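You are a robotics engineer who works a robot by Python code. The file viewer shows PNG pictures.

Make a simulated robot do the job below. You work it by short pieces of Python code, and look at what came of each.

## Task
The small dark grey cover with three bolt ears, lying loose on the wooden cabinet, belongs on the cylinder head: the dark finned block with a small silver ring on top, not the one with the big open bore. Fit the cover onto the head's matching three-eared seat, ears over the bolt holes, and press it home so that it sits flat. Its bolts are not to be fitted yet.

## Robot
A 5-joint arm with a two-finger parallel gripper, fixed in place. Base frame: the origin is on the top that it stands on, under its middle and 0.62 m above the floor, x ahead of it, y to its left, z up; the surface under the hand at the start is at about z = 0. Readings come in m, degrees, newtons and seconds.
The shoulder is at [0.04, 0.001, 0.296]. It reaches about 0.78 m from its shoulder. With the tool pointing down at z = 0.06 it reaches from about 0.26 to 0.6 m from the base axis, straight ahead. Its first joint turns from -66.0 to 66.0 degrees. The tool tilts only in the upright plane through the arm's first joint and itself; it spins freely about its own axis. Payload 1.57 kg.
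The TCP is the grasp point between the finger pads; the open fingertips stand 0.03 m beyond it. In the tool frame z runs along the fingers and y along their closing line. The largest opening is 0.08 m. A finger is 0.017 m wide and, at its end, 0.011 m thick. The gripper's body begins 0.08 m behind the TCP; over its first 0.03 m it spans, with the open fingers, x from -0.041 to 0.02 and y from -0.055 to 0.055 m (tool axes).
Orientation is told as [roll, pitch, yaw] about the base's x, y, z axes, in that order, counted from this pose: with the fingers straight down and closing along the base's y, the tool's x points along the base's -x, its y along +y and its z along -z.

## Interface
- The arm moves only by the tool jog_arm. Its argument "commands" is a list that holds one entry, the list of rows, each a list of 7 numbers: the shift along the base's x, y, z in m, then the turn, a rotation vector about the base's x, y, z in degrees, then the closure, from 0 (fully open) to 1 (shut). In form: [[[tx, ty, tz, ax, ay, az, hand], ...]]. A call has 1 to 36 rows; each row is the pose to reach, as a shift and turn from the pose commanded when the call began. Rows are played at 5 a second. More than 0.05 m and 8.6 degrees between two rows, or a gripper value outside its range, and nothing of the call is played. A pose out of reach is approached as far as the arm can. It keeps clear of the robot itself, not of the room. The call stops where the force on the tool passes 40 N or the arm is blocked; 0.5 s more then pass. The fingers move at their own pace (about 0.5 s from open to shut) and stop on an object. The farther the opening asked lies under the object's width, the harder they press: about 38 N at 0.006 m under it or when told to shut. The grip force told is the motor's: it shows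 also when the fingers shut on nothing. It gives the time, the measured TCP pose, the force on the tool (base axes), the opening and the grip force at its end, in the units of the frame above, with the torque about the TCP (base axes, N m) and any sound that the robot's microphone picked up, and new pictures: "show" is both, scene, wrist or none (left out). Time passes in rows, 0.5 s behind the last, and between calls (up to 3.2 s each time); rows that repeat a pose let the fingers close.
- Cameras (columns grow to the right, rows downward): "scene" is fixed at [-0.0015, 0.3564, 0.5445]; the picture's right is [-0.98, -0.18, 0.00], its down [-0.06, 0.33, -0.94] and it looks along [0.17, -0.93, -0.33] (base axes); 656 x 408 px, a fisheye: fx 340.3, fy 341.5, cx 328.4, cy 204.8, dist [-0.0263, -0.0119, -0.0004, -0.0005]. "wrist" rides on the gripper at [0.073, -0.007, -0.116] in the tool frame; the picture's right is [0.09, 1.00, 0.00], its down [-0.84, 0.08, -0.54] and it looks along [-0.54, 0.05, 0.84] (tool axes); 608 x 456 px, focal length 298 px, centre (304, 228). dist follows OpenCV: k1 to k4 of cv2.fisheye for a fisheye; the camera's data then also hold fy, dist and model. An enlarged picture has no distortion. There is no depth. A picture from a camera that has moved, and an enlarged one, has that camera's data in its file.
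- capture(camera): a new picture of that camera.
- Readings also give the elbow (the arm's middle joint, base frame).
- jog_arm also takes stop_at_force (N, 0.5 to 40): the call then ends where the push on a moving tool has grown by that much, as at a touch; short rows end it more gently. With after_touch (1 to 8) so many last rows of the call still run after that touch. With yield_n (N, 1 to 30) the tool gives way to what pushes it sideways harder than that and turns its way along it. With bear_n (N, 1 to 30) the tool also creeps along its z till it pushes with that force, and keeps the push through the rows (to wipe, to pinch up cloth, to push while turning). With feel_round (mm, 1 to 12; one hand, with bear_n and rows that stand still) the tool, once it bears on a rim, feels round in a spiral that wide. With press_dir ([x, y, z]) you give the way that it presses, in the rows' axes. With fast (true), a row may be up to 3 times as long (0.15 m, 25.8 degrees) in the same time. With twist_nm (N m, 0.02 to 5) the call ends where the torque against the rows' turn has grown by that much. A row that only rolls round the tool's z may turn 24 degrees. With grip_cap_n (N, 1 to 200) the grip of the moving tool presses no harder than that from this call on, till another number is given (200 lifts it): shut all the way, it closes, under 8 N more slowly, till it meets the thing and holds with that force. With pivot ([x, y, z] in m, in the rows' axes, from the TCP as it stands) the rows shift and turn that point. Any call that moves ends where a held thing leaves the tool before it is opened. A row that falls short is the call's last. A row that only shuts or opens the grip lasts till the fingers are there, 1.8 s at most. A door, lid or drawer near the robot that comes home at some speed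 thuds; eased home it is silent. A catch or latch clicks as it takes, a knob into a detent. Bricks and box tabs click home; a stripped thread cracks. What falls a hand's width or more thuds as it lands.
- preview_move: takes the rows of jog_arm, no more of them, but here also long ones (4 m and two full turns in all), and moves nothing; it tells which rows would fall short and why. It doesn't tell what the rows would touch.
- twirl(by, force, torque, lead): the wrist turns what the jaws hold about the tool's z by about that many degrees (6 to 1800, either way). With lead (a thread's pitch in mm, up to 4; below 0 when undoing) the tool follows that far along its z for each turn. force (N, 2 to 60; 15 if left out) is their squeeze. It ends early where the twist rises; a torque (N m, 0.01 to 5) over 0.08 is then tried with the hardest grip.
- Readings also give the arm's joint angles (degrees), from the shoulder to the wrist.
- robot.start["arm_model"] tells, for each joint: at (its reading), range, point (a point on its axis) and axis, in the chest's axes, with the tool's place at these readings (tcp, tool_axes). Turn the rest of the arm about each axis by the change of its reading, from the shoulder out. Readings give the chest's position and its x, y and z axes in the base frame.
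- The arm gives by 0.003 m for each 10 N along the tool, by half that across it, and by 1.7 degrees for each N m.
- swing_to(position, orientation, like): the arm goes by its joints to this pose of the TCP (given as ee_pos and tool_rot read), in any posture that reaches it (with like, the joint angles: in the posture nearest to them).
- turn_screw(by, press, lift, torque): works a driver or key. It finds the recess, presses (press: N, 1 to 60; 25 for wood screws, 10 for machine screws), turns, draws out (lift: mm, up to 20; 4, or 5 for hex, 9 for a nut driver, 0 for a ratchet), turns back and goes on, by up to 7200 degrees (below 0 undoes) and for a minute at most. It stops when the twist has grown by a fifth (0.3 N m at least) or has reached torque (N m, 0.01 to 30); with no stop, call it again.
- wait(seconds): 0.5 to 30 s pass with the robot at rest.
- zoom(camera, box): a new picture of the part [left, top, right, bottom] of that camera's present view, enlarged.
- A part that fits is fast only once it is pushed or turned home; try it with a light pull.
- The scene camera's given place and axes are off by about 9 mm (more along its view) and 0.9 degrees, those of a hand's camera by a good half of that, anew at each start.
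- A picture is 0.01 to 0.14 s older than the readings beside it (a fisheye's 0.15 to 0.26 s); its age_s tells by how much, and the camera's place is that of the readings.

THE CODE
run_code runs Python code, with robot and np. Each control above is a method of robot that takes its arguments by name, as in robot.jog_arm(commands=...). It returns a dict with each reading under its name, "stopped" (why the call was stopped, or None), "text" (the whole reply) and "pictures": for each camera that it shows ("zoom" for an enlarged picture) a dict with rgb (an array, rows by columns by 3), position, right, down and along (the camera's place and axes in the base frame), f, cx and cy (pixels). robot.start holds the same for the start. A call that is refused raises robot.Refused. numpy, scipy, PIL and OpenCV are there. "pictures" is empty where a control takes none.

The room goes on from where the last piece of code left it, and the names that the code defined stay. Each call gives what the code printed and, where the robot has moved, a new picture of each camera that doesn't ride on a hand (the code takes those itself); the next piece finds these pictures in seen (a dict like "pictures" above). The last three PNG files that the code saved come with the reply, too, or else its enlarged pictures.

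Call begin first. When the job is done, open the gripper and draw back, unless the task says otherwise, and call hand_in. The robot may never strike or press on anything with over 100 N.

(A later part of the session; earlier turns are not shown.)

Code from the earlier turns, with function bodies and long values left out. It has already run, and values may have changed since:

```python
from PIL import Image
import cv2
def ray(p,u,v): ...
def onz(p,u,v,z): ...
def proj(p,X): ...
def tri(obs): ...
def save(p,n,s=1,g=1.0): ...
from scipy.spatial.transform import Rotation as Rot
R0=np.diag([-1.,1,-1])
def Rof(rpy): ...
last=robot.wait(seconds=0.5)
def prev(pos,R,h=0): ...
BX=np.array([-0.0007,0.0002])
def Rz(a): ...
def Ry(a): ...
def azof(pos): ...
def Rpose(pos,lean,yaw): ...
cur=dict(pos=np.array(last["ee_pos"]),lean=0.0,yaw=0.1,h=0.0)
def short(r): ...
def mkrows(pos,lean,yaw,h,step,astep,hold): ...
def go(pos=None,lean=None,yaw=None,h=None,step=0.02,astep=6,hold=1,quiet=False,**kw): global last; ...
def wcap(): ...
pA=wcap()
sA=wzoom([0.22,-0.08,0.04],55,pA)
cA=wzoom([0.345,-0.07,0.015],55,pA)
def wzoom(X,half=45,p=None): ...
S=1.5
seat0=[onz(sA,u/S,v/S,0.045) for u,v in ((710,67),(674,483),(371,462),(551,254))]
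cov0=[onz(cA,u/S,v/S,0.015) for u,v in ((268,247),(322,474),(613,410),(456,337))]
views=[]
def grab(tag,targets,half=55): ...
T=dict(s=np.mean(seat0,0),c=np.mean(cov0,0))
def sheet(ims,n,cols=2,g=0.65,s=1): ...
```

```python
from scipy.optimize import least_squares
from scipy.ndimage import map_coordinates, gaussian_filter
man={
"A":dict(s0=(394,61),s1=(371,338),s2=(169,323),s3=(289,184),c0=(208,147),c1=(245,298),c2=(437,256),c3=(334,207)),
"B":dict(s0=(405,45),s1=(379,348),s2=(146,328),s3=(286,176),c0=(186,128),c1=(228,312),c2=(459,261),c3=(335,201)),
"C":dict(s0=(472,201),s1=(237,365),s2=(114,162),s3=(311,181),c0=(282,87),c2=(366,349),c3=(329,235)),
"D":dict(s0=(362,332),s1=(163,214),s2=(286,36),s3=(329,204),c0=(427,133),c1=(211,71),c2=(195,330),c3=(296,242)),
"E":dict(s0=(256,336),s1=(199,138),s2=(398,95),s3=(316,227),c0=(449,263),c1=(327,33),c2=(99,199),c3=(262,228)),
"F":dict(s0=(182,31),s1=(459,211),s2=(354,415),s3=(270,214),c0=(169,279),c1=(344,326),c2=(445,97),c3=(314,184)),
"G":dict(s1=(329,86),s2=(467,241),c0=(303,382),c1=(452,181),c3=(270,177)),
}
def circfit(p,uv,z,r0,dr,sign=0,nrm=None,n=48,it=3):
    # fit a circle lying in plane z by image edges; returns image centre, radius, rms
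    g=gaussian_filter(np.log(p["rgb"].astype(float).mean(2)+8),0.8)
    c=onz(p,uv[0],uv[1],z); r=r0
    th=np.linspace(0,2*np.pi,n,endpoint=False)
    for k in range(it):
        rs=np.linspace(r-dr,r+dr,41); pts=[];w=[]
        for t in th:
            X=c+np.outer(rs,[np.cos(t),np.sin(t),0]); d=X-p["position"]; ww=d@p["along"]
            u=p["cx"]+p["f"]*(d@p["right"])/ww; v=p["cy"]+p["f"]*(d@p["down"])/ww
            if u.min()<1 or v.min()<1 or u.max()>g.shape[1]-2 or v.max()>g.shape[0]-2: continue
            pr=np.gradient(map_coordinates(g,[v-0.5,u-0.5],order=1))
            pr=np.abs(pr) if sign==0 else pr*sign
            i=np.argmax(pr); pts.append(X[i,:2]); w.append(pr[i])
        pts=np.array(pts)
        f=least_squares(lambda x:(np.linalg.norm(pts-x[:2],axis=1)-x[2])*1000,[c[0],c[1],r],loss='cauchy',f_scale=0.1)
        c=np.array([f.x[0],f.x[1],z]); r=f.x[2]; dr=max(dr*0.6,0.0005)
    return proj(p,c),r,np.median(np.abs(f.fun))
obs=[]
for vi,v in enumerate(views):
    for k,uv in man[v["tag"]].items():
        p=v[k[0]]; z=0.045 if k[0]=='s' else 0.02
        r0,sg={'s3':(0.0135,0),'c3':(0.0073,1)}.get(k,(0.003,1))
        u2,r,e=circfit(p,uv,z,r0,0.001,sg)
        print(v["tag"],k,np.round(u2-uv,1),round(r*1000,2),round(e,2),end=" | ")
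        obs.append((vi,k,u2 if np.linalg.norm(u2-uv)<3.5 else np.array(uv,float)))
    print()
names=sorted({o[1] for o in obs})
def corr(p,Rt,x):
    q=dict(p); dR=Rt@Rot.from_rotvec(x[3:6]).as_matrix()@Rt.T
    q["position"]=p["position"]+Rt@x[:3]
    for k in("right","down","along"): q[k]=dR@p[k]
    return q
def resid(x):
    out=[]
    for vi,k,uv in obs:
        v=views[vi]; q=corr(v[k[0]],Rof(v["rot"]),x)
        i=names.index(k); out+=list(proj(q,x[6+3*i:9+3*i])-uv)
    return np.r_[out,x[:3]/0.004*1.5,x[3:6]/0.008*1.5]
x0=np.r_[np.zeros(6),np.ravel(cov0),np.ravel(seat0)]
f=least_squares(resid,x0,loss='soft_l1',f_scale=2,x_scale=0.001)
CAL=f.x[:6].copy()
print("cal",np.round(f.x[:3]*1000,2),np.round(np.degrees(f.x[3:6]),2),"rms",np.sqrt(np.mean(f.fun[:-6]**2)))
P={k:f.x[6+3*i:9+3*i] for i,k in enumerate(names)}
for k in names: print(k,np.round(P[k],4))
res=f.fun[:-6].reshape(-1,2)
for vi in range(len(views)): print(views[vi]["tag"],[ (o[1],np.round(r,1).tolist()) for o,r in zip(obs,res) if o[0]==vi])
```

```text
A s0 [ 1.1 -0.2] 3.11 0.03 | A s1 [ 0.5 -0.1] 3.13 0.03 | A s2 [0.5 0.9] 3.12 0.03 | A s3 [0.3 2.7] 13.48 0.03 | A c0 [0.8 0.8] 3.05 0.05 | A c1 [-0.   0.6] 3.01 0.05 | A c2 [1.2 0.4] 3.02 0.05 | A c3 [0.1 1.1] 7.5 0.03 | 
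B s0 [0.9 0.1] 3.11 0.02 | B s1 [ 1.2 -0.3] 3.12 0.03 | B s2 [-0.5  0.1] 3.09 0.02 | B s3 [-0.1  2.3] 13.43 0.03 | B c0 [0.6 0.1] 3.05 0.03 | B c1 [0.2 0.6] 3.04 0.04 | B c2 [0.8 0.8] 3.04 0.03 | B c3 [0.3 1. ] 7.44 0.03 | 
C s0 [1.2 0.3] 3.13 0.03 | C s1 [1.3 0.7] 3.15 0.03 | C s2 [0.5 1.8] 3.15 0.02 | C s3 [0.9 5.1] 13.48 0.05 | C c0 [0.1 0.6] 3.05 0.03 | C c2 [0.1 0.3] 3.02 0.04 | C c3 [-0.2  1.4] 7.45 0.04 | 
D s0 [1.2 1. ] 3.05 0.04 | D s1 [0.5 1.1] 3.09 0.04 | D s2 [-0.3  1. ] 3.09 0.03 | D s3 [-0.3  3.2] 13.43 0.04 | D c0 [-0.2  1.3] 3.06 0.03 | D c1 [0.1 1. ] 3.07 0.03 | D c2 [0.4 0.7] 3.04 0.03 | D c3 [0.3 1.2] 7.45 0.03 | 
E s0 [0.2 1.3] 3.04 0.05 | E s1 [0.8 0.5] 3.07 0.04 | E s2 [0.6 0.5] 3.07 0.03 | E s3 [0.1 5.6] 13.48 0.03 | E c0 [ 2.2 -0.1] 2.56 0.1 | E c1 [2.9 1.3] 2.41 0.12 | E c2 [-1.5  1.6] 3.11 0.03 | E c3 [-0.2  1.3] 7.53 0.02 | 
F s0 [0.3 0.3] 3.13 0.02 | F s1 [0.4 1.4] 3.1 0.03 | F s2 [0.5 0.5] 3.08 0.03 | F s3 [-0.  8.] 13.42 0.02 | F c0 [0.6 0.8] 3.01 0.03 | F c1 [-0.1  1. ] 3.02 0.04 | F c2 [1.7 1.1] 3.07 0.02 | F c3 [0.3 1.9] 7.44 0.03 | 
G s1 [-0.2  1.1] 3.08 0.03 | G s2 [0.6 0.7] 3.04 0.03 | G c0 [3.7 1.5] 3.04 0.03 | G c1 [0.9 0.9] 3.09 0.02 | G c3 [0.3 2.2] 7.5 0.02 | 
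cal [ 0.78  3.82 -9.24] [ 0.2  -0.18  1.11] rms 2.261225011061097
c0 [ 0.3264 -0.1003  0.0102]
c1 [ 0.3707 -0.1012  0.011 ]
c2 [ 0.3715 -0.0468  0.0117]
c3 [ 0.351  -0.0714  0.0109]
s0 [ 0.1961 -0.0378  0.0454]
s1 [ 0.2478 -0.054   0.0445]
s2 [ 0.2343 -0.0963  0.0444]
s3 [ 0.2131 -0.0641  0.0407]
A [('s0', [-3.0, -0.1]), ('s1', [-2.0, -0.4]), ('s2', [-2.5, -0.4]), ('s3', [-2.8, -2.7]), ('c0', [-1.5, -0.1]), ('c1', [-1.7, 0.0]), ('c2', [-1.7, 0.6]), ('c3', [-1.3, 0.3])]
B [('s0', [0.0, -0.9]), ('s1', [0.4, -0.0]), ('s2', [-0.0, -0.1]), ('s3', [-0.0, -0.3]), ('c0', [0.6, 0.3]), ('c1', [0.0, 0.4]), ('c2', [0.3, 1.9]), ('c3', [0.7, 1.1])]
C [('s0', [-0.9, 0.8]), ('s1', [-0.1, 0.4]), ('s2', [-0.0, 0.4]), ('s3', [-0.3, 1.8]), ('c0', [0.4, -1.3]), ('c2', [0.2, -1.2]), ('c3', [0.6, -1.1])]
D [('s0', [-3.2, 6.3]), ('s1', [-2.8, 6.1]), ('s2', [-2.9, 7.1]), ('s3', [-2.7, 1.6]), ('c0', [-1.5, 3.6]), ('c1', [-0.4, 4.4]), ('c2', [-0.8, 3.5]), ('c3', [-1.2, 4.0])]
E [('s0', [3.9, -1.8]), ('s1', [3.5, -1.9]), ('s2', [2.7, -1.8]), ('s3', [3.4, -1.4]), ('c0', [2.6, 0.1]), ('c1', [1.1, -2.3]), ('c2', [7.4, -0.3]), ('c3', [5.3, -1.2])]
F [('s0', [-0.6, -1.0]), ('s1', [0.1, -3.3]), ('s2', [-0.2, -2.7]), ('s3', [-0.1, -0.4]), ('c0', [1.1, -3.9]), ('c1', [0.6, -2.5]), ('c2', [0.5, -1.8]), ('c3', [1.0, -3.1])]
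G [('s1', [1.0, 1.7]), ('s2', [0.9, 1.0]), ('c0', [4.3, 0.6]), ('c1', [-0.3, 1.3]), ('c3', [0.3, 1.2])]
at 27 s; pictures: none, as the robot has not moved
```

```python
obs=[];rad={}
def cp(v,k): return corr(v[k],Rof(v["rot"]),CAL)
for vi,v in enumerate(views):
    for k,uv in man[v["tag"]].items():
        if v["tag"]=="E" and k in("c0","c1"): continue
        p=cp(v,k[0]); z=P[k][2]
        r0,sg={'s3':(0.0139,0),'c3':(0.0078,1)}.get(k,(0.0032,1))
        u2,r,e=circfit(p,uv,z,r0,0.001,sg)
        rad.setdefault(k,[]).append(r)
        obs.append((vi,k,u2))
print({k:round(np.median(r)*1000,2) for k,r in rad.items()})
NV=len(views)
def resid2(x,usef=True):
    out=[]; n0=6+3*len(names)
    for vi,k,uv in obs:
        v=views[vi]; q=corr(v[k[0]],Rof(v["rot"]),x[:6]+x[n0+6*vi:n0+6*vi+6])
        q["f"]=q["f"]*(1+x[-1])
        i=names.index(k); out+=list((proj(q,x[6+3*i:9+3*i])-uv)/0.4)
    pv=x[n0:-1].reshape(-1,6)/np.array([0.0004]*3+[0.0015]*3)
    return np.r_[out,pv.ravel(),x[:3]/0.004,x[3:6]/0.008,x[-1]/0.004]
x0=np.r_[f.x,np.zeros(6*NV+1)]
f2=least_squares(resid2,x0,loss='soft_l1',f_scale=2,x_scale=0.001)
CAL=f2.x[:6].copy()
C=np.linalg.inv(f2.jac.T@f2.jac); sd=np.sqrt(np.diag(C))
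print("cal",np.round(CAL[:3]*1000,2),np.round(np.degrees(CAL[3:6]),2),"sd",np.round(sd[:3]*1000,2),"f",f2.x[-1],"rms px",0.4*np.sqrt(np.mean(f2.fun[:2*len(obs)]**2)))
P={k:f2.x[6+3*i:9+3*i] for i,k in enumerate(names)}
for i,k in enumerate(names): print(k,np.round(P[k],4),np.round(sd[6+3*i:9+3*i]*1000,2))
print(np.round(f2.x[30:-1].reshape(-1,6)*[1000,1000,1000,57.3,57.3,57.3],2))
for a,b in((0,1),(1,2),(0,2),(0,3),(1,3),(2,3)):
    m={0:2,1:1,2:0,3:3}
    dc=P[f"c{b}"]-P[f"c{a}"]; ds=P[f"s{m[b]}"]-P[f"s{m[a]}"]
    print(a,b,round(np.linalg.norm(dc[:2])*1000,2),round(np.linalg.norm(ds[:2])*1000,2),round(np.degrees(np.arctan2(ds[1],ds[0])-np.arctan2(dc[1],dc[0]))%360,2))
v=views[1]
print("cover outer",circfit(cp(v,'c'),man["B"]["c3"],P["c3"][2]-0.001,0.019,0.001,0)[1:], "ring",circfit(cp(v,'c'),man["B"]["c3"],P["c3"][2],0.0165,0.001,-1)[1:])
print("seat outer",circfit(cp(v,'s'),man["B"]["s3"],P["s3"][2],0.019,0.0012,-1)[1:])
print("seat r",np.linalg.norm(P["s3"][:2]-BX),azof(P["s3"]),azof(P["c3"]))
```

```text
{'s0': np.float64(3.21), 's1': np.float64(3.23), 's2': np.float64(3.21), 's3': np.float64(14.2), 'c0': np.float64(3.26), 'c1': np.float64(3.25), 'c2': np.float64(3.24), 'c3': np.float64(7.99)}
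cal [ 0.02  1.8  -6.96] [ 0.07 -0.18  0.1 ] sd [1.02 0.51 2.36] f -0.00021733827770706681 rms px 0.08540845602471088
c0 [ 0.3261 -0.0991  0.0117] [0.71 0.51 2.51]
c1 [ 0.3703 -0.0992  0.0115] [1.26 0.74 2.53]
c2 [ 0.3704 -0.045   0.0116] [1.28 0.84 2.53]
c3 [ 0.3503 -0.07    0.0114] [1.   0.6  2.52]
s0 [ 0.1958 -0.039   0.0441] [1.11 0.76 2.16]
s1 [ 0.2476 -0.0545  0.0439] [0.48 0.46 2.15]
s2 [ 0.235  -0.0968  0.0438] [0.63 0.36 2.15]
s3 [ 0.214  -0.0654  0.0438] [0.86 0.47 2.15]
[[-0.   -0.38 -0.26  0.08 -0.04 -0.01]
 [-0.02 -0.21 -0.69  0.02 -0.04 -0.02]
 [ 0.07  0.03  0.26  0.    0.03  0.  ]
 [-0.63 -0.08 -0.22  0.02 -0.09  0.14]
 [ 0.02  0.31  1.   -0.08  0.04 -0.02]
 [ 0.57  0.2  -0.2  -0.04  0.08  0.01]
 [-0.04  0.13  0.26  0.    0.01 -0.07]]
0 1 44.2 44.17 73.48
1 2 54.21 54.1 73.51
0 2 69.93 69.81 73.46
0 3 37.8 37.75 73.42
1 3 35.39 35.31 73.51
2 3 32.13 32.06 73.51
cover outer (np.float64(0.01912228515027163), np.float64(0.07396344344882608)) ring (np.float64(0.01678244021753271), np.float64(0.07341534402045824))
seat outer (np.float64(0.019257342465051924), np.float64(0.036064015597704266))
seat r 0.22453877232533945 -16.989143895939225 -11.314572872883923
at 27 s; pictures: none, as the robot has not moved
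```

```python
cc=P["c3"].copy()
go([cc[0],cc[1],0.13],0,-92.2,h=0.25,quiet=True)
go([cc[0],cc[1],0.06],hold=2)
v=grab("H",dict(c=cc),90)
save(v["p"],"w.png",2,0.7); save(v["c"],"z1.png",1.5,0.6)
q=cp(v,'c')
for k in("c0","c1","c2","c3"): print(k,proj(q,P[k]))
zz=robot.zoom(camera="scene",box=[160,300,260,400])["pictures"]["zoom"]; save(zz,"z2.png",1.3,0.7)
```

```text
{'time': 30.4, 'ee_pos': [0.3504, -0.0702, 0.06], 'tool_rot': [-0.1, -0.1, -92.2], 'contact_force': [0.7, 0.4, 0.2], 'mean force': [0.02, 0.03, -0.74], 'ft_torque': [0.03, -0.01, 0.04], 'width': 0.0602, 'finger_force': 0.0, 'joint angles': [11.3, 26.0, 0.0, 121.5, 0.0, 32.6, 80.9], 'stopped': None}
c0 [202.89668198 312.5616724 ]
c1 [370.00039454 320.39961299]
c2 [394.64411978 115.63790634]
c3 [300.09084824 213.98282497]
at 31 s; pictures: scene, w.png, z1.png, z2.png
```

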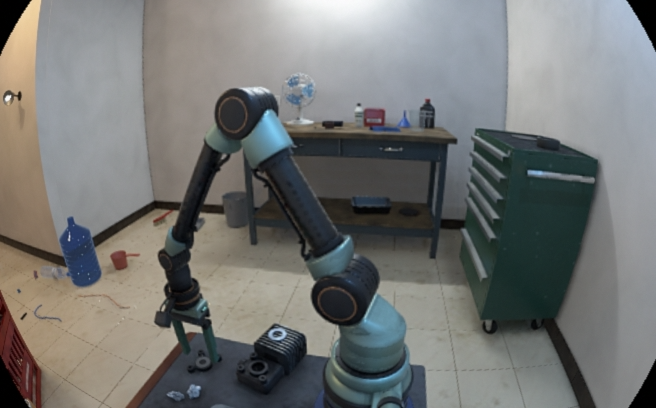

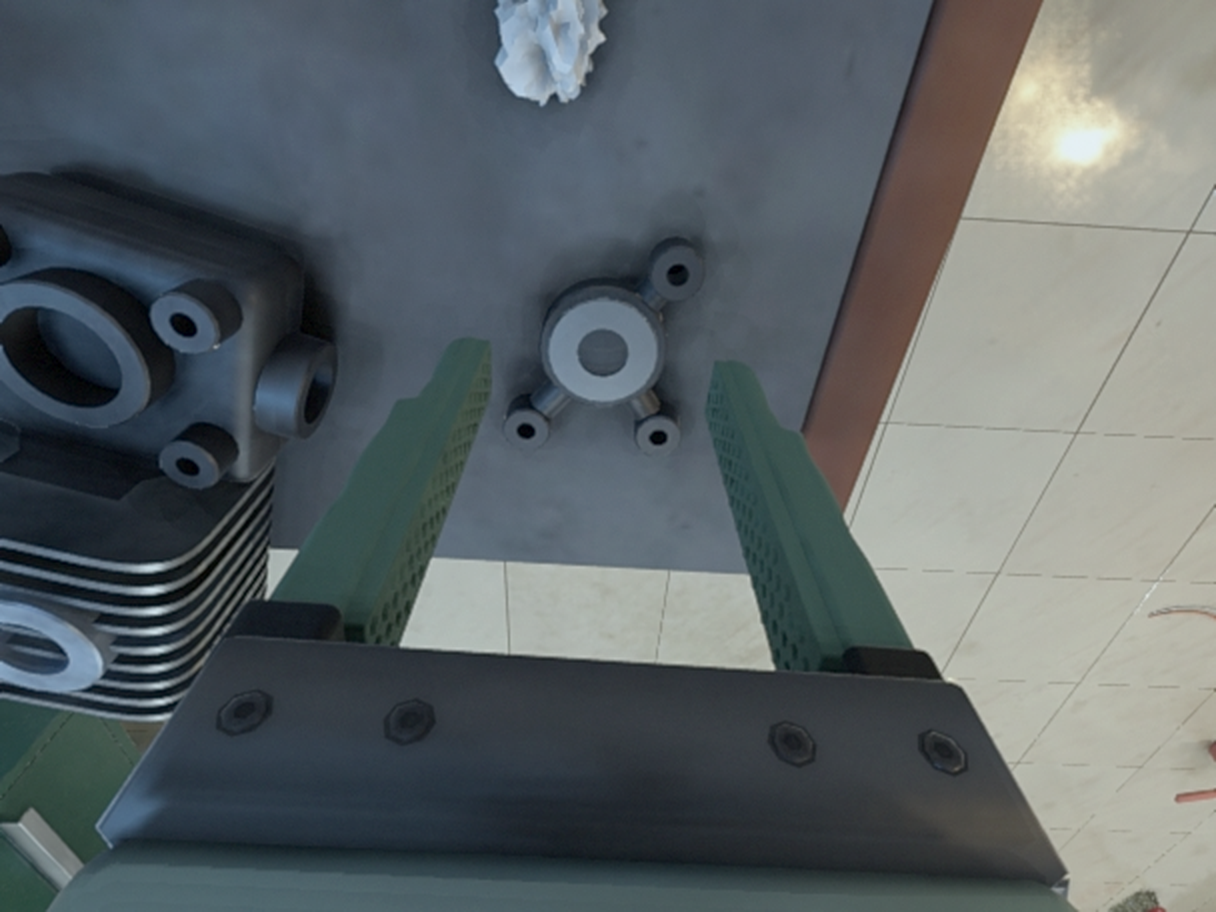

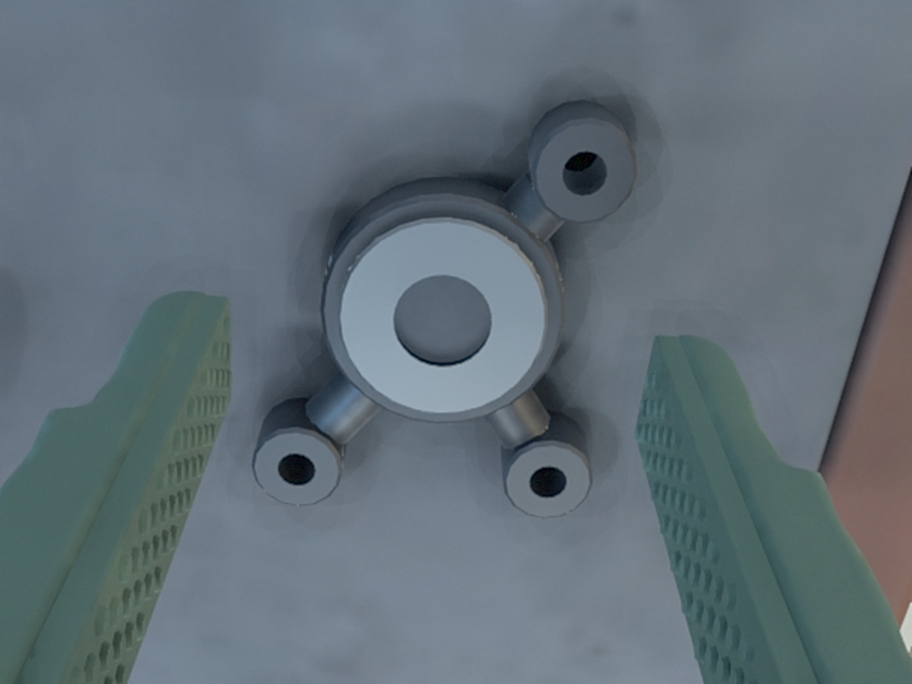

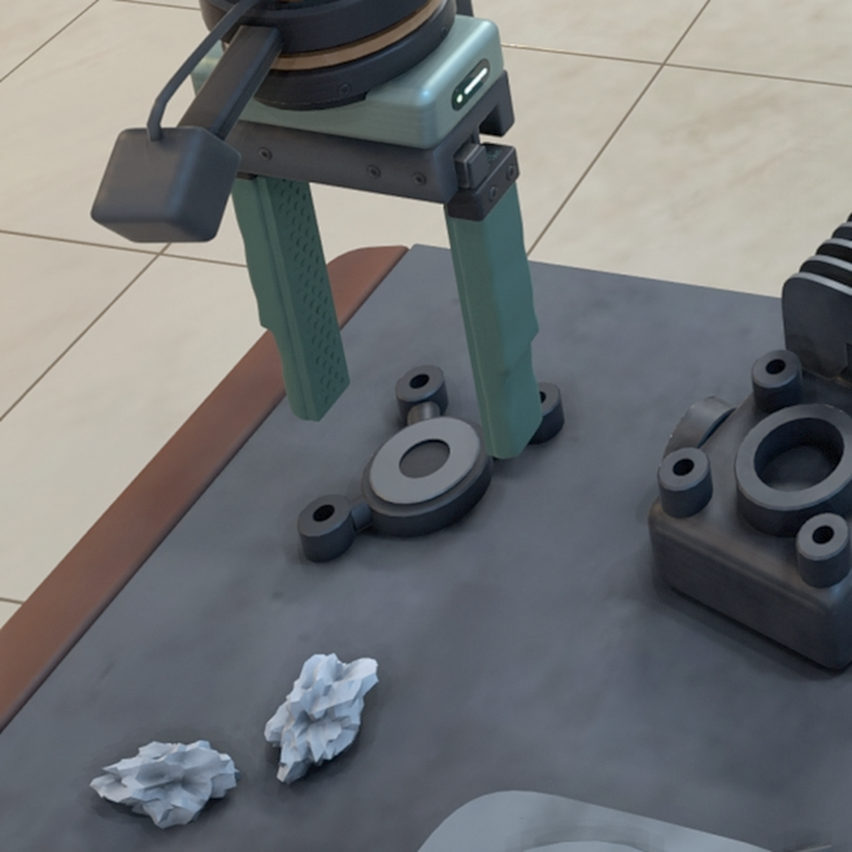

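```python
go([0.3497,-0.070,0.040],step=0.01,quiet=True)
r=go([0.3497,-0.070,0.020],step=0.002,stop_at_force=3,hold=0)
short(r)
r=robot.wait(seconds=0.5); short(r)
```

```text
STOP time: 33.8
ee_pos: [0.3489, -0.0703, 0.031]
tool_rot: [-0.1, -0.1, -92.2]
contact_force: [0.1, 0.4, -0.1]
ft_torque: [0.01, -0.04, 0.01]
width: 0.0602
finger_force: 0.0
joint angles: [11.3, 31.8, 0.0, 120.8, 0.0, 27.5, 80.9]
elbow: [0.1912, -0.0371, 0.5005]
joints allow a turn about the tool's z of: [90.0, -250.0]
chest position: [-0.0007, 0.0002, 0.2963]
chest axes: [[1.0, 0.0, 0.0], [0.0, 1.0, 0.0], [0.0, 0.0, 1.0]]
stopped in row 7: the force on the tool changed by as much as was asked; the commanded pose now lies on the row's line, as far along as the tool got
{'time': 33.8, 'ee_pos': [0.3489, -0.0703, 0.031], 'tool_rot': [-0.1, -0.1, -92.2], 'contact_force': [0.1, 0.4, -0.1], 'mean force': None, 'ft_torque': [0.01, -0.04, 0.01], 'width': 0.0602, 'finger_force': 0.0, 'joint angles': [11.3, 31.8, 0.0, 120.8, 0.0, 27.5, 80.9], 'stopped': "stopped in row 7: the force on the tool changed by as much as was asked; the commanded pose now lies on the row's line, as far along as the tool got"}
{'time': 34.3, 'ee_pos': [0.3489, -0.0703, 0.031], 'tool_rot': [-0.1, -0.1, -92.2], 'contact_force': [-1.0, 0.4, -0.6], 'mean force': [-0.41, 0.03, 0.65], 'ft_torque': [-0.02, -0.02, 0.0], 'width': 0.0602, 'finger_force': 0.2, 'joint angles': [11.3, 31.8, 0.0, 120.8, 0.0, 27.5, 80.9], 'stopped': None}
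at 34 s; pictures: scene
```

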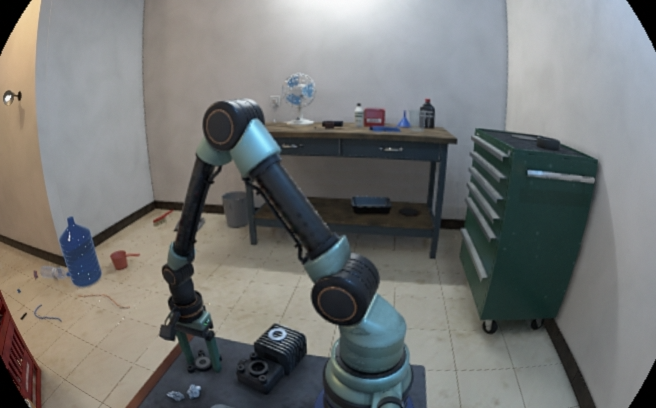

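```python
cur["pos"]=np.array([0.3497,-0.070,0.031])
v=grab("I",dict(c=cc),90); save(v["c"],"z1.png",1.5,0.6)
go([0.3497,-0.070,0.0315],quiet=True)
go(h=1.0,hold=6,grip_cap_n=25)
v=grab("J",dict(c=cc),90); save(v["c"],"z2.png",1.5,0.6)
```

```text
{'time': 37.9, 'ee_pos': [0.3488, -0.0703, 0.031], 'tool_rot': [-0.1, -0.1, -92.2], 'contact_force': [-0.2, 0.1, 0.4], 'mean force': [-0.01, -0.12, -0.01], 'ft_torque': [0.01, -0.01, 0.02], 'width': 0.0375, 'finger_force': 22.1, 'joint angles': [11.3, 31.8, 0.0, 120.8, 0.0, 27.5, 80.8], 'stopped': None}
at 38 s; pictures: scene, z1.png, z2.png
```

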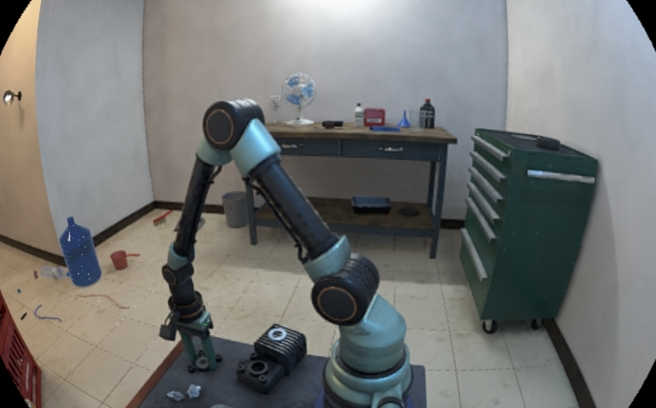

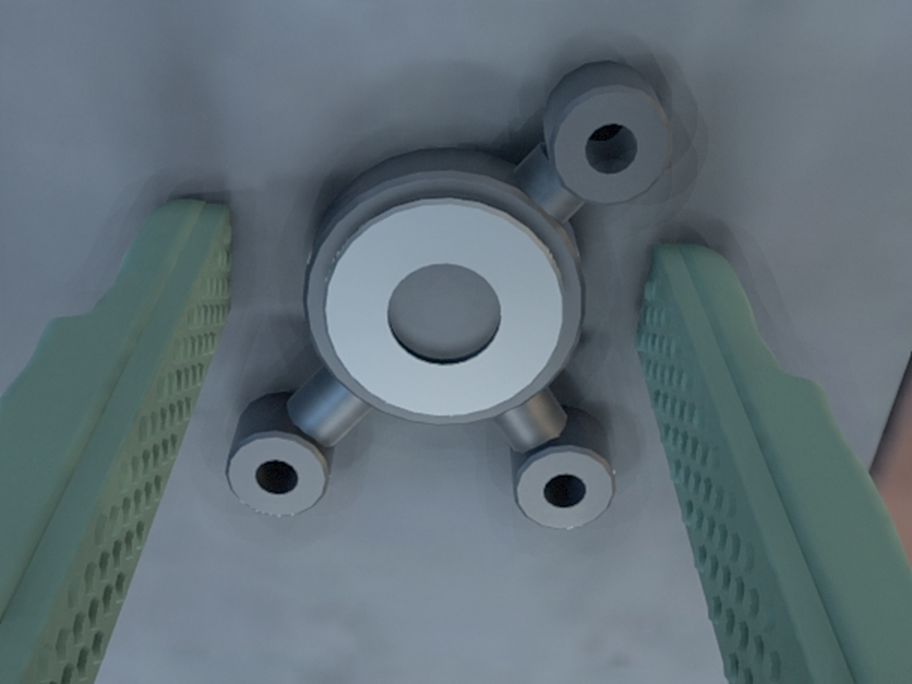

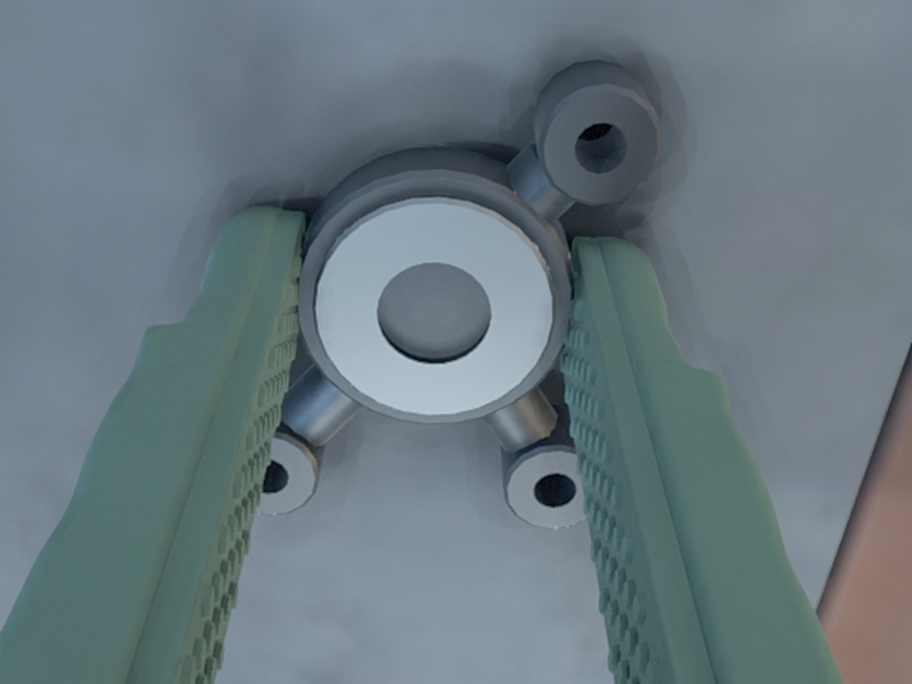

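```python
go([0.3497,-0.070,0.06],step=0.006)
v=grab("K",dict(c=cc+[0,0,0.029]),90); save(v["c"],"z1.png",1.5,0.6)
go([0.33,-0.05,0.29],lean=35,yaw=-13,step=0.015,astep=5,hold=2)
sc=robot.capture(camera="scene")["pictures"]["scene"]
def fproj(p,X):
    d=np.array(X)-p["position"]; xc=np.array([d@p["right"],d@p["down"],d@p["along"]])
    th=np.arctan2(np.hypot(xc[0],xc[1]),xc[2]); k=[-0.0263,-0.0119,-0.0004,-0.0005]
    td=th*(1+k[0]*th**2+k[1]*th**4+k[2]*th**6+k[3]*th**8); n=xc[:2]/np.hypot(xc[0],xc[1])
    return np.array([328.4+340.3*td*n[0],204.8+341.5*td*n[1]])
def szoom(X,half=30):
    u,v=fproj(sc,X); v=min(v,408-half)
    return robot.zoom(camera="scene",box=[int(u-half),int(v-half),int(u+half),int(v+half)])["pictures"]["zoom"]
X=np.array(last["ee_pos"])+Rof(last["tool_rot"])@[0,0,0.025]
save(szoom(X,35),"z2.png",1.5,0.6)
```

```text
{'time': 39.8, 'ee_pos': [0.3492, -0.0695, 0.0601], 'tool_rot': [-0.1, -0.1, -92.2], 'contact_force': [-0.1, -0.6, -0.6], 'mean force': None, 'ft_torque': [0.01, -0.01, -0.02], 'width': 0.0372, 'finger_force': 22.1, 'joint angles': [11.3, 26.1, 0.0, 121.5, 0.0, 32.5, 80.9], 'stopped': None}
STOP time: 41.9
ee_pos: [0.3439, -0.0656, 0.1054]
tool_rot: [-6.1, 2.7, -76.9]
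contact_force: [-1.0, 0.2, -0.6]
ft_torque: [0.05, -0.05, 0.02]
width: 0.0137
finger_force: 0.0
joint angles: [10.8, 21.6, 0.0, 116.5, 0.0, 48.7, 65.9]
elbow: [0.153, -0.029, 0.5289]
joints allow a turn about the tool's z of: [100.0, -230.0]
chest position: [-0.0007, 0.0002, 0.2963]
chest axes: [[1.0, 0.0, 0.0], [0.0, 1.0, 0.0], [0.0, 0.0, 1.0]]
stopped in row 6: the held thing left the tool; the commanded pose is now the measured one
at 42 s; pictures: scene, z1.png, z2.png
```

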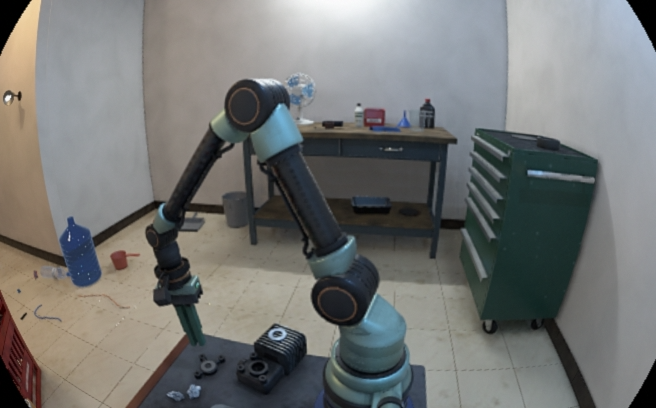

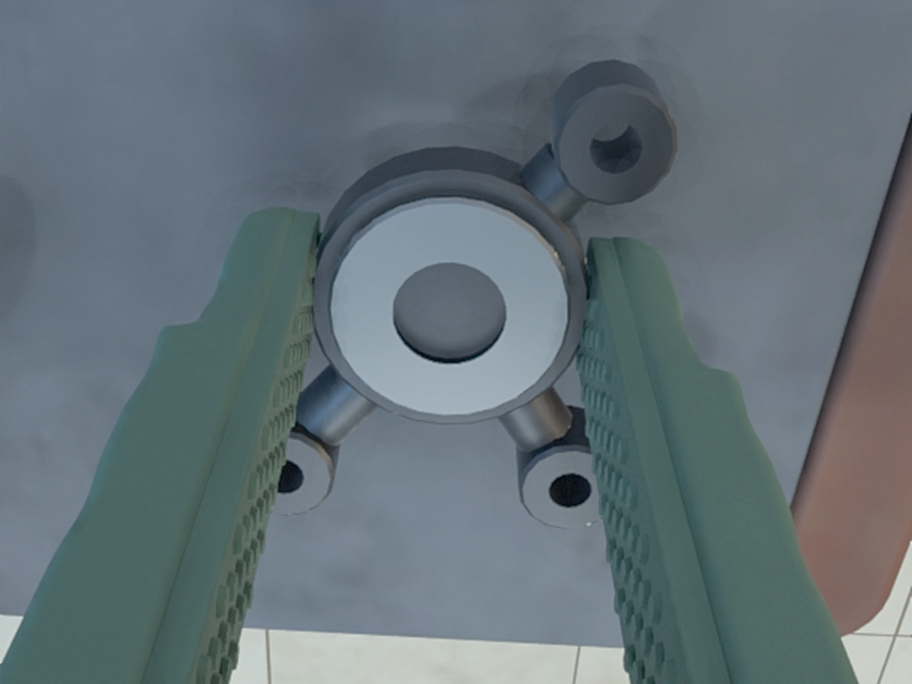

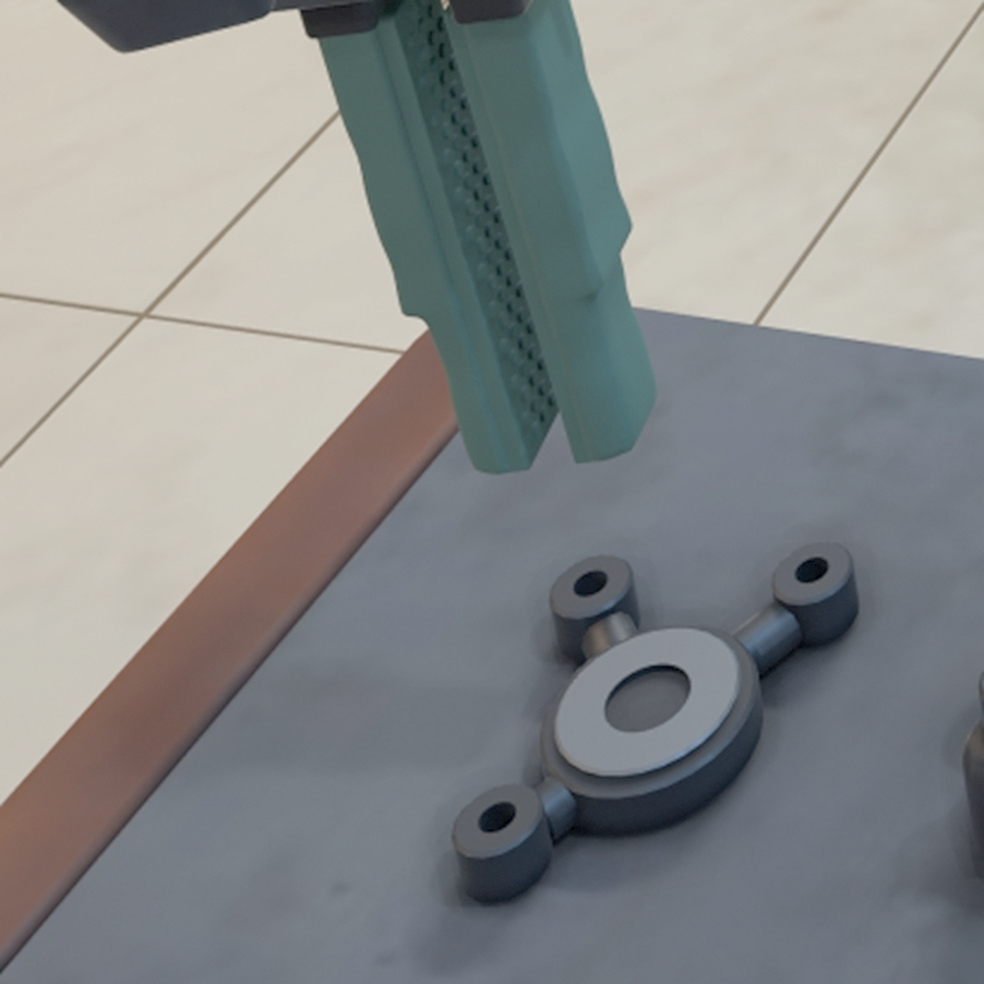

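```python
print(last["text"][-300:])
def decomp(pos,rpy):
    az=azof(pos); M=Rz(-az)@Rof(rpy)@R0.T
    a=Rot.from_matrix(M).as_euler('XYZ',degrees=True)
    return a[1],a[2]+az,a[0]
def sync():
    l,y,e=decomp(last["ee_pos"],last["tool_rot"]); cur.update(pos=np.array(last["ee_pos"]),lean=l,yaw=y); print("sync",cur,e)
sync()
go([0.34,-0.06,0.10],0,-90,h=0.0,hold=2)
v=grab("L",dict(c=[0.335,-0.055,0.011]),80); save(v["c"],"z1.png",1.5,0.6); save(v["p"],"w.png",2,0.7)
```

```text
, 48.7, 65.9]
elbow: [0.153, -0.029, 0.5289]
joints allow a turn about the tool's z of: [100.0, -230.0]
chest position: [-0.0007, 0.0002, 0.2963]
chest axes: [[1.0, 0.0, 0.0], [0.0, 1.0, 0.0], [0.0, 0.0, 1.0]]
stopped in row 6: the held thing left the tool; the commanded pose is now the measured one
sync {'pos': array([ 0.3439, -0.0656,  0.1054]), 'lean': np.float64(6.668749915745616), 'yaw': np.float64(-76.75527144451954), 'h': 1.0} -0.014387240589431893
{'time': 43.7, 'ee_pos': [0.3417, -0.0614, 0.0996], 'tool_rot': [0.2, 0.0, -90.3], 'contact_force': [0.6, -0.3, 1.2], 'mean force': [-0.14, 0.48, -0.12], 'ft_torque': [0.0, -0.01, -0.01], 'width': 0.0799, 'finger_force': 0.1, 'joint angles': [10.1, 17.1, 0.0, 124.2, 0.0, 38.7, 80.2], 'stopped': None}
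at 44 s; pictures: scene, z1.png, w.png
```

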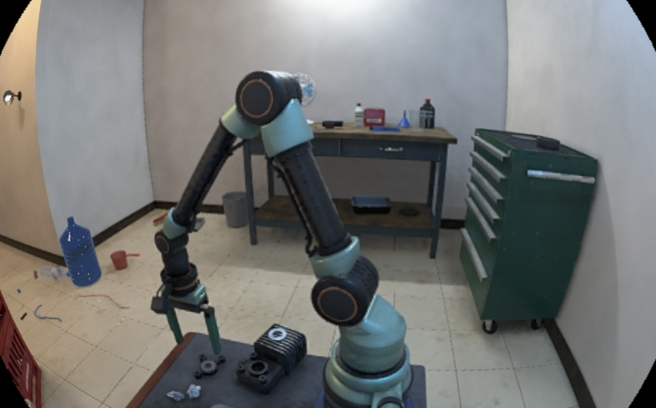

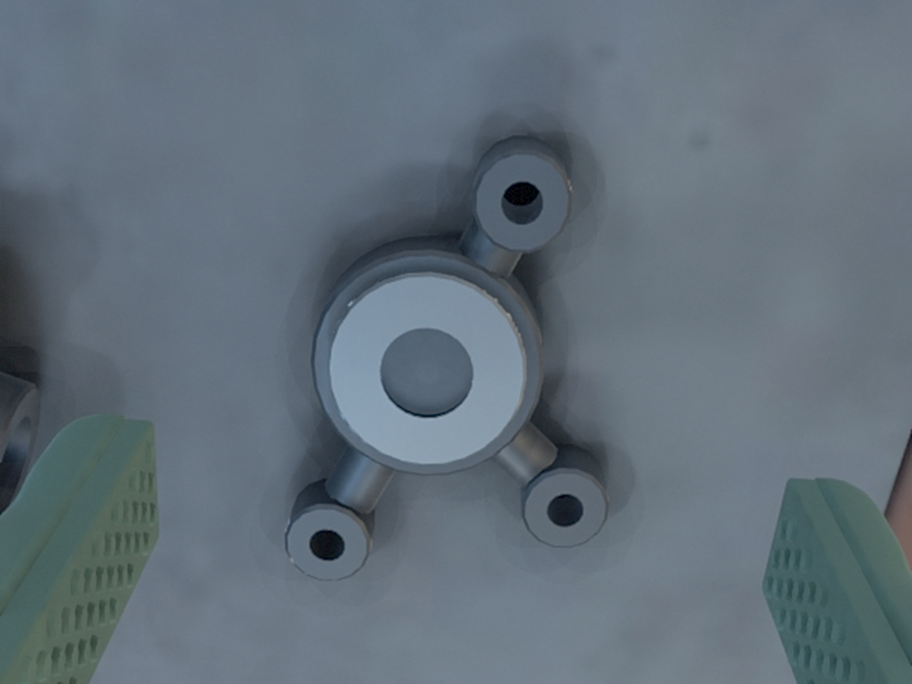

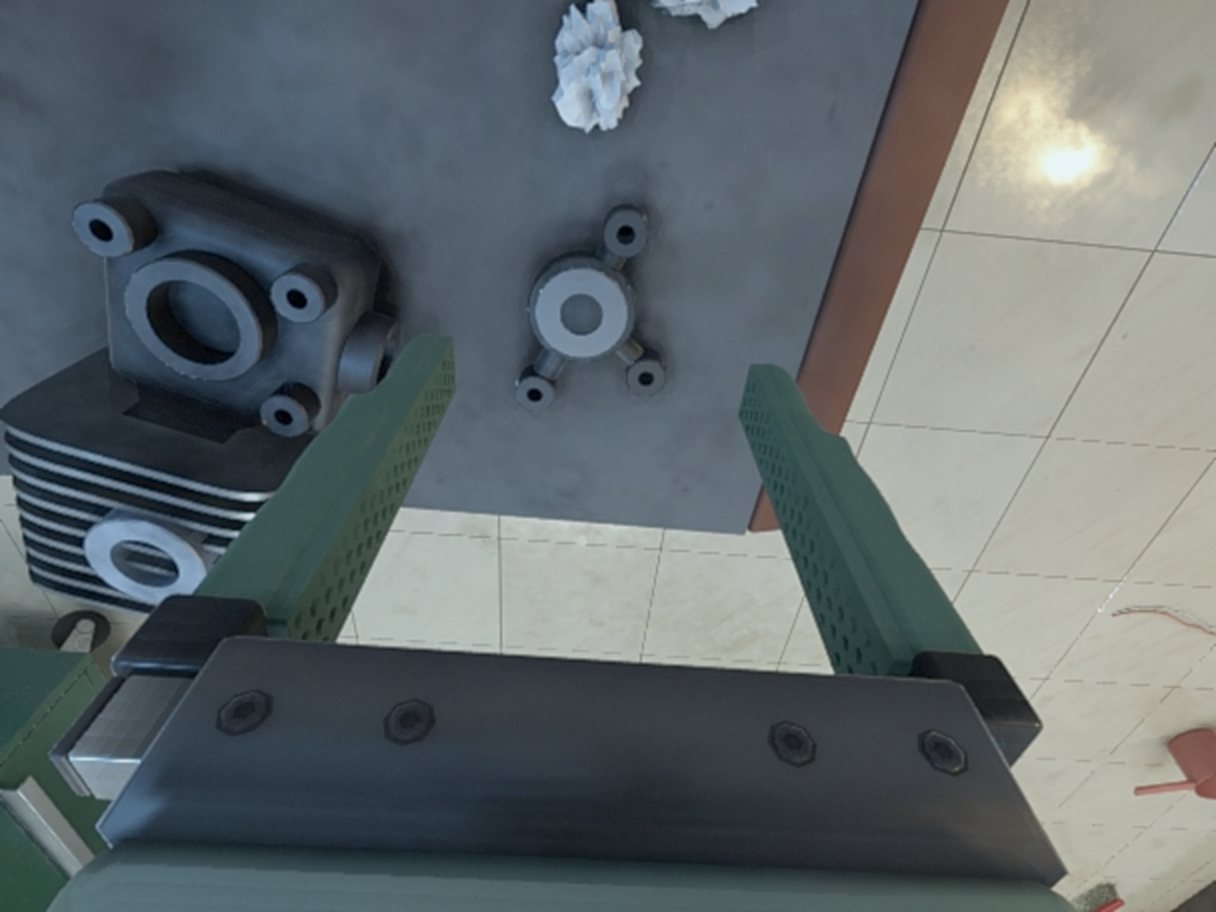

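```python
CM={k:P[k]-P["c3"] for k in("c0","c1","c2","c3")}   # cover model, heading 0 = as first found
for k in CM: CM[k][2]=0
ZC=0.0115
def loc_cover(v,c,ang,z=ZC,keys=("c0","c1","c2","c3"),dr=0.0012,key='c',verbose=True):
    q=cp(v,key)
    for it in range(2):
        pts={};errs={}
        for k in keys:
            X=np.array([c[0],c[1],z])+Rz(ang)@CM[k]
            u,r,e=circfit(q,proj(q,X),z,0.008 if k=="c3" else 0.00325,dr,1)
            pts[k]=onz(q,*u,z); errs[k]=(round(r*1000,2),round(e,2))
        g=least_squares(lambda x:np.ravel([(np.r_[x[:2],z]+Rz(x[2])@CM[k]-pts[k])[:2]*1000 for k in keys]),[c[0],c[1],ang],loss='soft_l1',f_scale=0.2)
        c=g.x[:2];ang=g.x[2]
    if verbose: print("cover",np.round(c,4),round(ang,2),errs,np.round(g.fun,2))
    return c,ang
q=cp(v,'c')
pp={k:onz(q,u/1.5,w/1.5,ZC) for k,(u,w) in dict(c0=(326,545),c1=(565,510),c2=(522,203),c3=(427,372)).items()}
d=pp["c2"]-pp["c0"]; d0=CM["c2"]-CM["c0"]
a0=np.degrees(np.arctan2(d[1],d[0])-np.arctan2(d0[1],d0[0]))
c,ang=loc_cover(v,pp["c3"],a0)
print(v["ee"],cur)
```

```text
cover [ 0.3316 -0.0636] 14.24 {'c0': (np.float64(3.1), np.float64(0.06)), 'c1': (np.float64(3.16), np.float64(0.05)), 'c2': (np.float64(3.22), np.float64(0.03)), 'c3': (np.float64(7.88), np.float64(0.03))} [-0.1  -0.08  0.06 -0.01  0.03  0.16  0.   -0.04]
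[ 0.3416 -0.0615  0.0995] {'pos': array([ 0.34, -0.06,  0.1 ]), 'lean': 0, 'yaw': -90, 'h': 0.0}
at 44 s; pictures: none, as the robot has not moved
```

```python
last=robot.wait(seconds=0.5); sync(); cur["h"]=0.0
go([c[0],c[1],0.06],0,-92.2+ang,h=0.3,hold=2)
go([c[0],c[1],0.036],step=0.008,hold=2)
r=go([c[0],c[1],0.026],step=0.001,stop_at_force=3,hold=0)
v=grab("M",dict(c=[*c,ZC]),90); save(v["c"],"z1.png",1.5,0.6)
c,ang=loc_cover(v,c,ang)
```

```text
sync {'pos': array([ 0.3416, -0.0615,  0.0995]), 'lean': np.float64(-0.09850555008061998), 'yaw': np.float64(-90.29998519407971), 'h': 0.0} 0.017223730594736895
{'time': 45.8, 'ee_pos': [0.3309, -0.0628, 0.0595], 'tool_rot': [0.0, -0.1, -78.1], 'contact_force': [-0.6, 0.0, 0.8], 'mean force': [-0.29, -0.06, -0.81], 'ft_torque': [0.0, 0.0, 0.0], 'width': 0.0557, 'finger_force': 0.1, 'joint angles': [10.7, 23.3, 0.0, 126.3, 0.0, 30.4, 67.2], 'stopped': None}
{'time': 46.9, 'ee_pos': [0.3311, -0.0626, 0.0355], 'tool_rot': [0.0, -0.1, -78.1], 'contact_force': [0.2, 0.1, 0.1], 'mean force': [0.21, 0.25, -0.28], 'ft_torque': [0.0, 0.03, -0.01], 'width': 0.0557, 'finger_force': 0.1, 'joint angles': [10.7, 28.1, 0.0, 125.7, 0.0, 26.2, 67.3], 'stopped': None}
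STOP time: 48.9
ee_pos: [0.3318, -0.0634, 0.031]
tool_rot: [0.0, -0.1, -78.1]
contact_force: [0.8, 0.3, 0.4]
ft_torque: [0.01, -0.01, 0.01]
width: 0.0557
finger_force: 0.1
joint angles: [10.7, 29.4, 0.0, 125.5, 0.0, 25.2, 67.3]
elbow: [0.1836, -0.0381, 0.5094]
joints allow a turn about the tool's z of: [100.0, -240.0]
chest position: [-0.0007, 0.0002, 0.2963]
chest axes: [[1.0, 0.0, 0.0], [0.0, 1.0, 0.0], [0.0, 0.0, 1.0]]
stopped in row 7: the force on the tool changed by as much as was asked; the commanded pose now lies on the row's line, as far along as the tool got
cover [ 0.3325 -0.0629] 14.23 {'c0': (np.float64(3.14), np.float64(0.03)), 'c1': (np.float64(3.2), np.float64(0.03)), 'c2': (np.float64(3.29), np.float64(0.03)), 'c3': (np.float64(7.92), np.float64(0.04))} [ 0.13  0.2  -0.17  0.15 -0.02 -0.23  0.04 -0.14]
at 49 s; pictures: scene, z1.png
```

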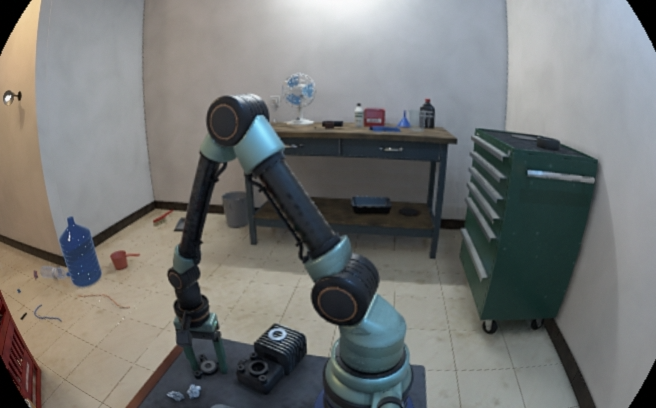

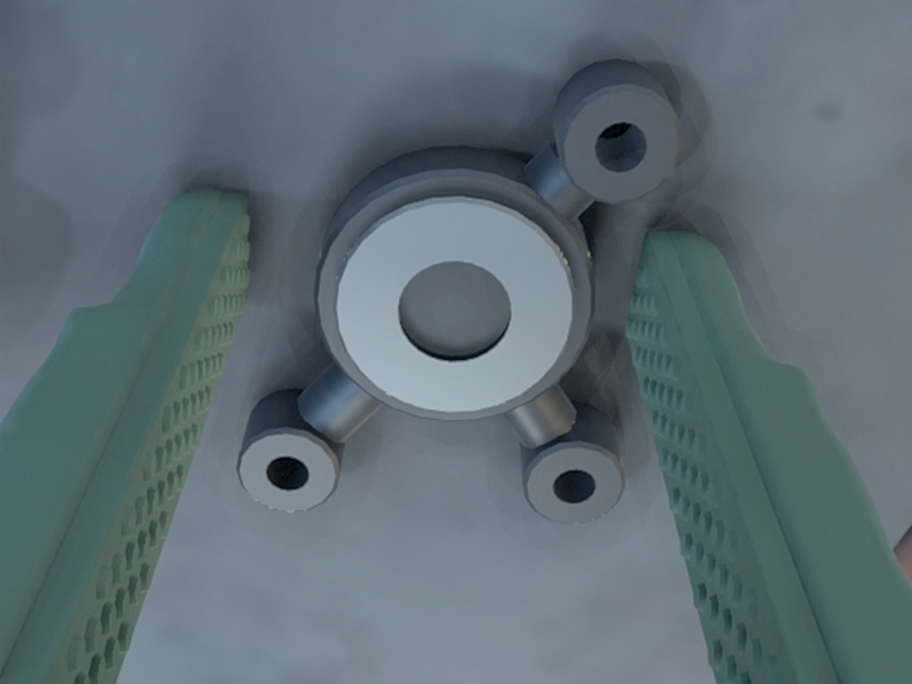

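```python
cur["pos"]=np.array([0.3316,-0.0636,0.031])
go([0.3322,-0.0632,0.0312],quiet=True)
go(h=1.0,hold=6,grip_cap_n=200)
BOX=[190,110,414,278]
def hz(): return robot.zoom(camera="wrist",box=BOX)["pictures"]["zoom"]
h0=hz()
go([0.3322,-0.0632,0.035],step=0.002)
h1=hz()
r=robot.wait(seconds=4); short(r)
h2=hz()
def shift(a,b,box=(230,90,400,330)):
    A=a["rgb"].astype(np.float32).mean(2);B=b["rgb"].astype(np.float32).mean(2)
    m=np.zeros(A.shape,np.uint8); cv2.circle(m,(300,215),85,1,-1)
    W=np.eye(2,3,dtype=np.float32)
    _,W=cv2.findTransformECC(A,B,W,cv2.MOTION_EUCLIDEAN,(3,100,1e-6),m,3)
    return np.round(W@[300,215,1]-[300,215],2)
print(shift(h0,h1),shift(h0,h2))
sheet([h0["rgb"],h1["rgb"],h2["rgb"]],"a.png")
```

```text
{'time': 51.9, 'ee_pos': [0.3313, -0.0621, 0.031], 'tool_rot': [0.1, -0.1, -78.1], 'contact_force': [0.1, 1.1, -0.5], 'mean force': [0.04, 0.0, -0.04], 'ft_torque': [-0.01, -0.03, 0.01], 'width': 0.037, 'finger_force': 37.9, 'joint angles': [10.6, 29.4, 0.0, 125.4, 0.0, 25.2, 67.4], 'stopped': None}
{'time': 52.8, 'ee_pos': [0.331, -0.0612, 0.035], 'tool_rot': [0.0, -0.1, -78.1], 'contact_force': [-0.9, 0.0, -0.6], 'mean force': None, 'ft_torque': [-0.01, -0.03, 0.03], 'width': 0.037, 'finger_force': 38.1, 'joint angles': [10.6, 28.5, 0.0, 125.6, 0.0, 25.9, 67.4], 'stopped': None}
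{'time': 56.8, 'ee_pos': [0.331, -0.0612, 0.0349], 'tool_rot': [0.0, -0.1, -78.1], 'contact_force': [-0.1, -0.1, -1.6], 'mean force': [0.07, 0.01, -0.51], 'ft_torque': [0.04, -0.01, 0.01], 'width': 0.037, 'finger_force': 38.1, 'joint angles': [10.6, 28.6, 0.0, 125.6, 0.0, 25.9, 67.4], 'stopped': None}
[0.03 0.  ] [0.01 0.  ]
at 57 s; pictures: scene, a.png
```

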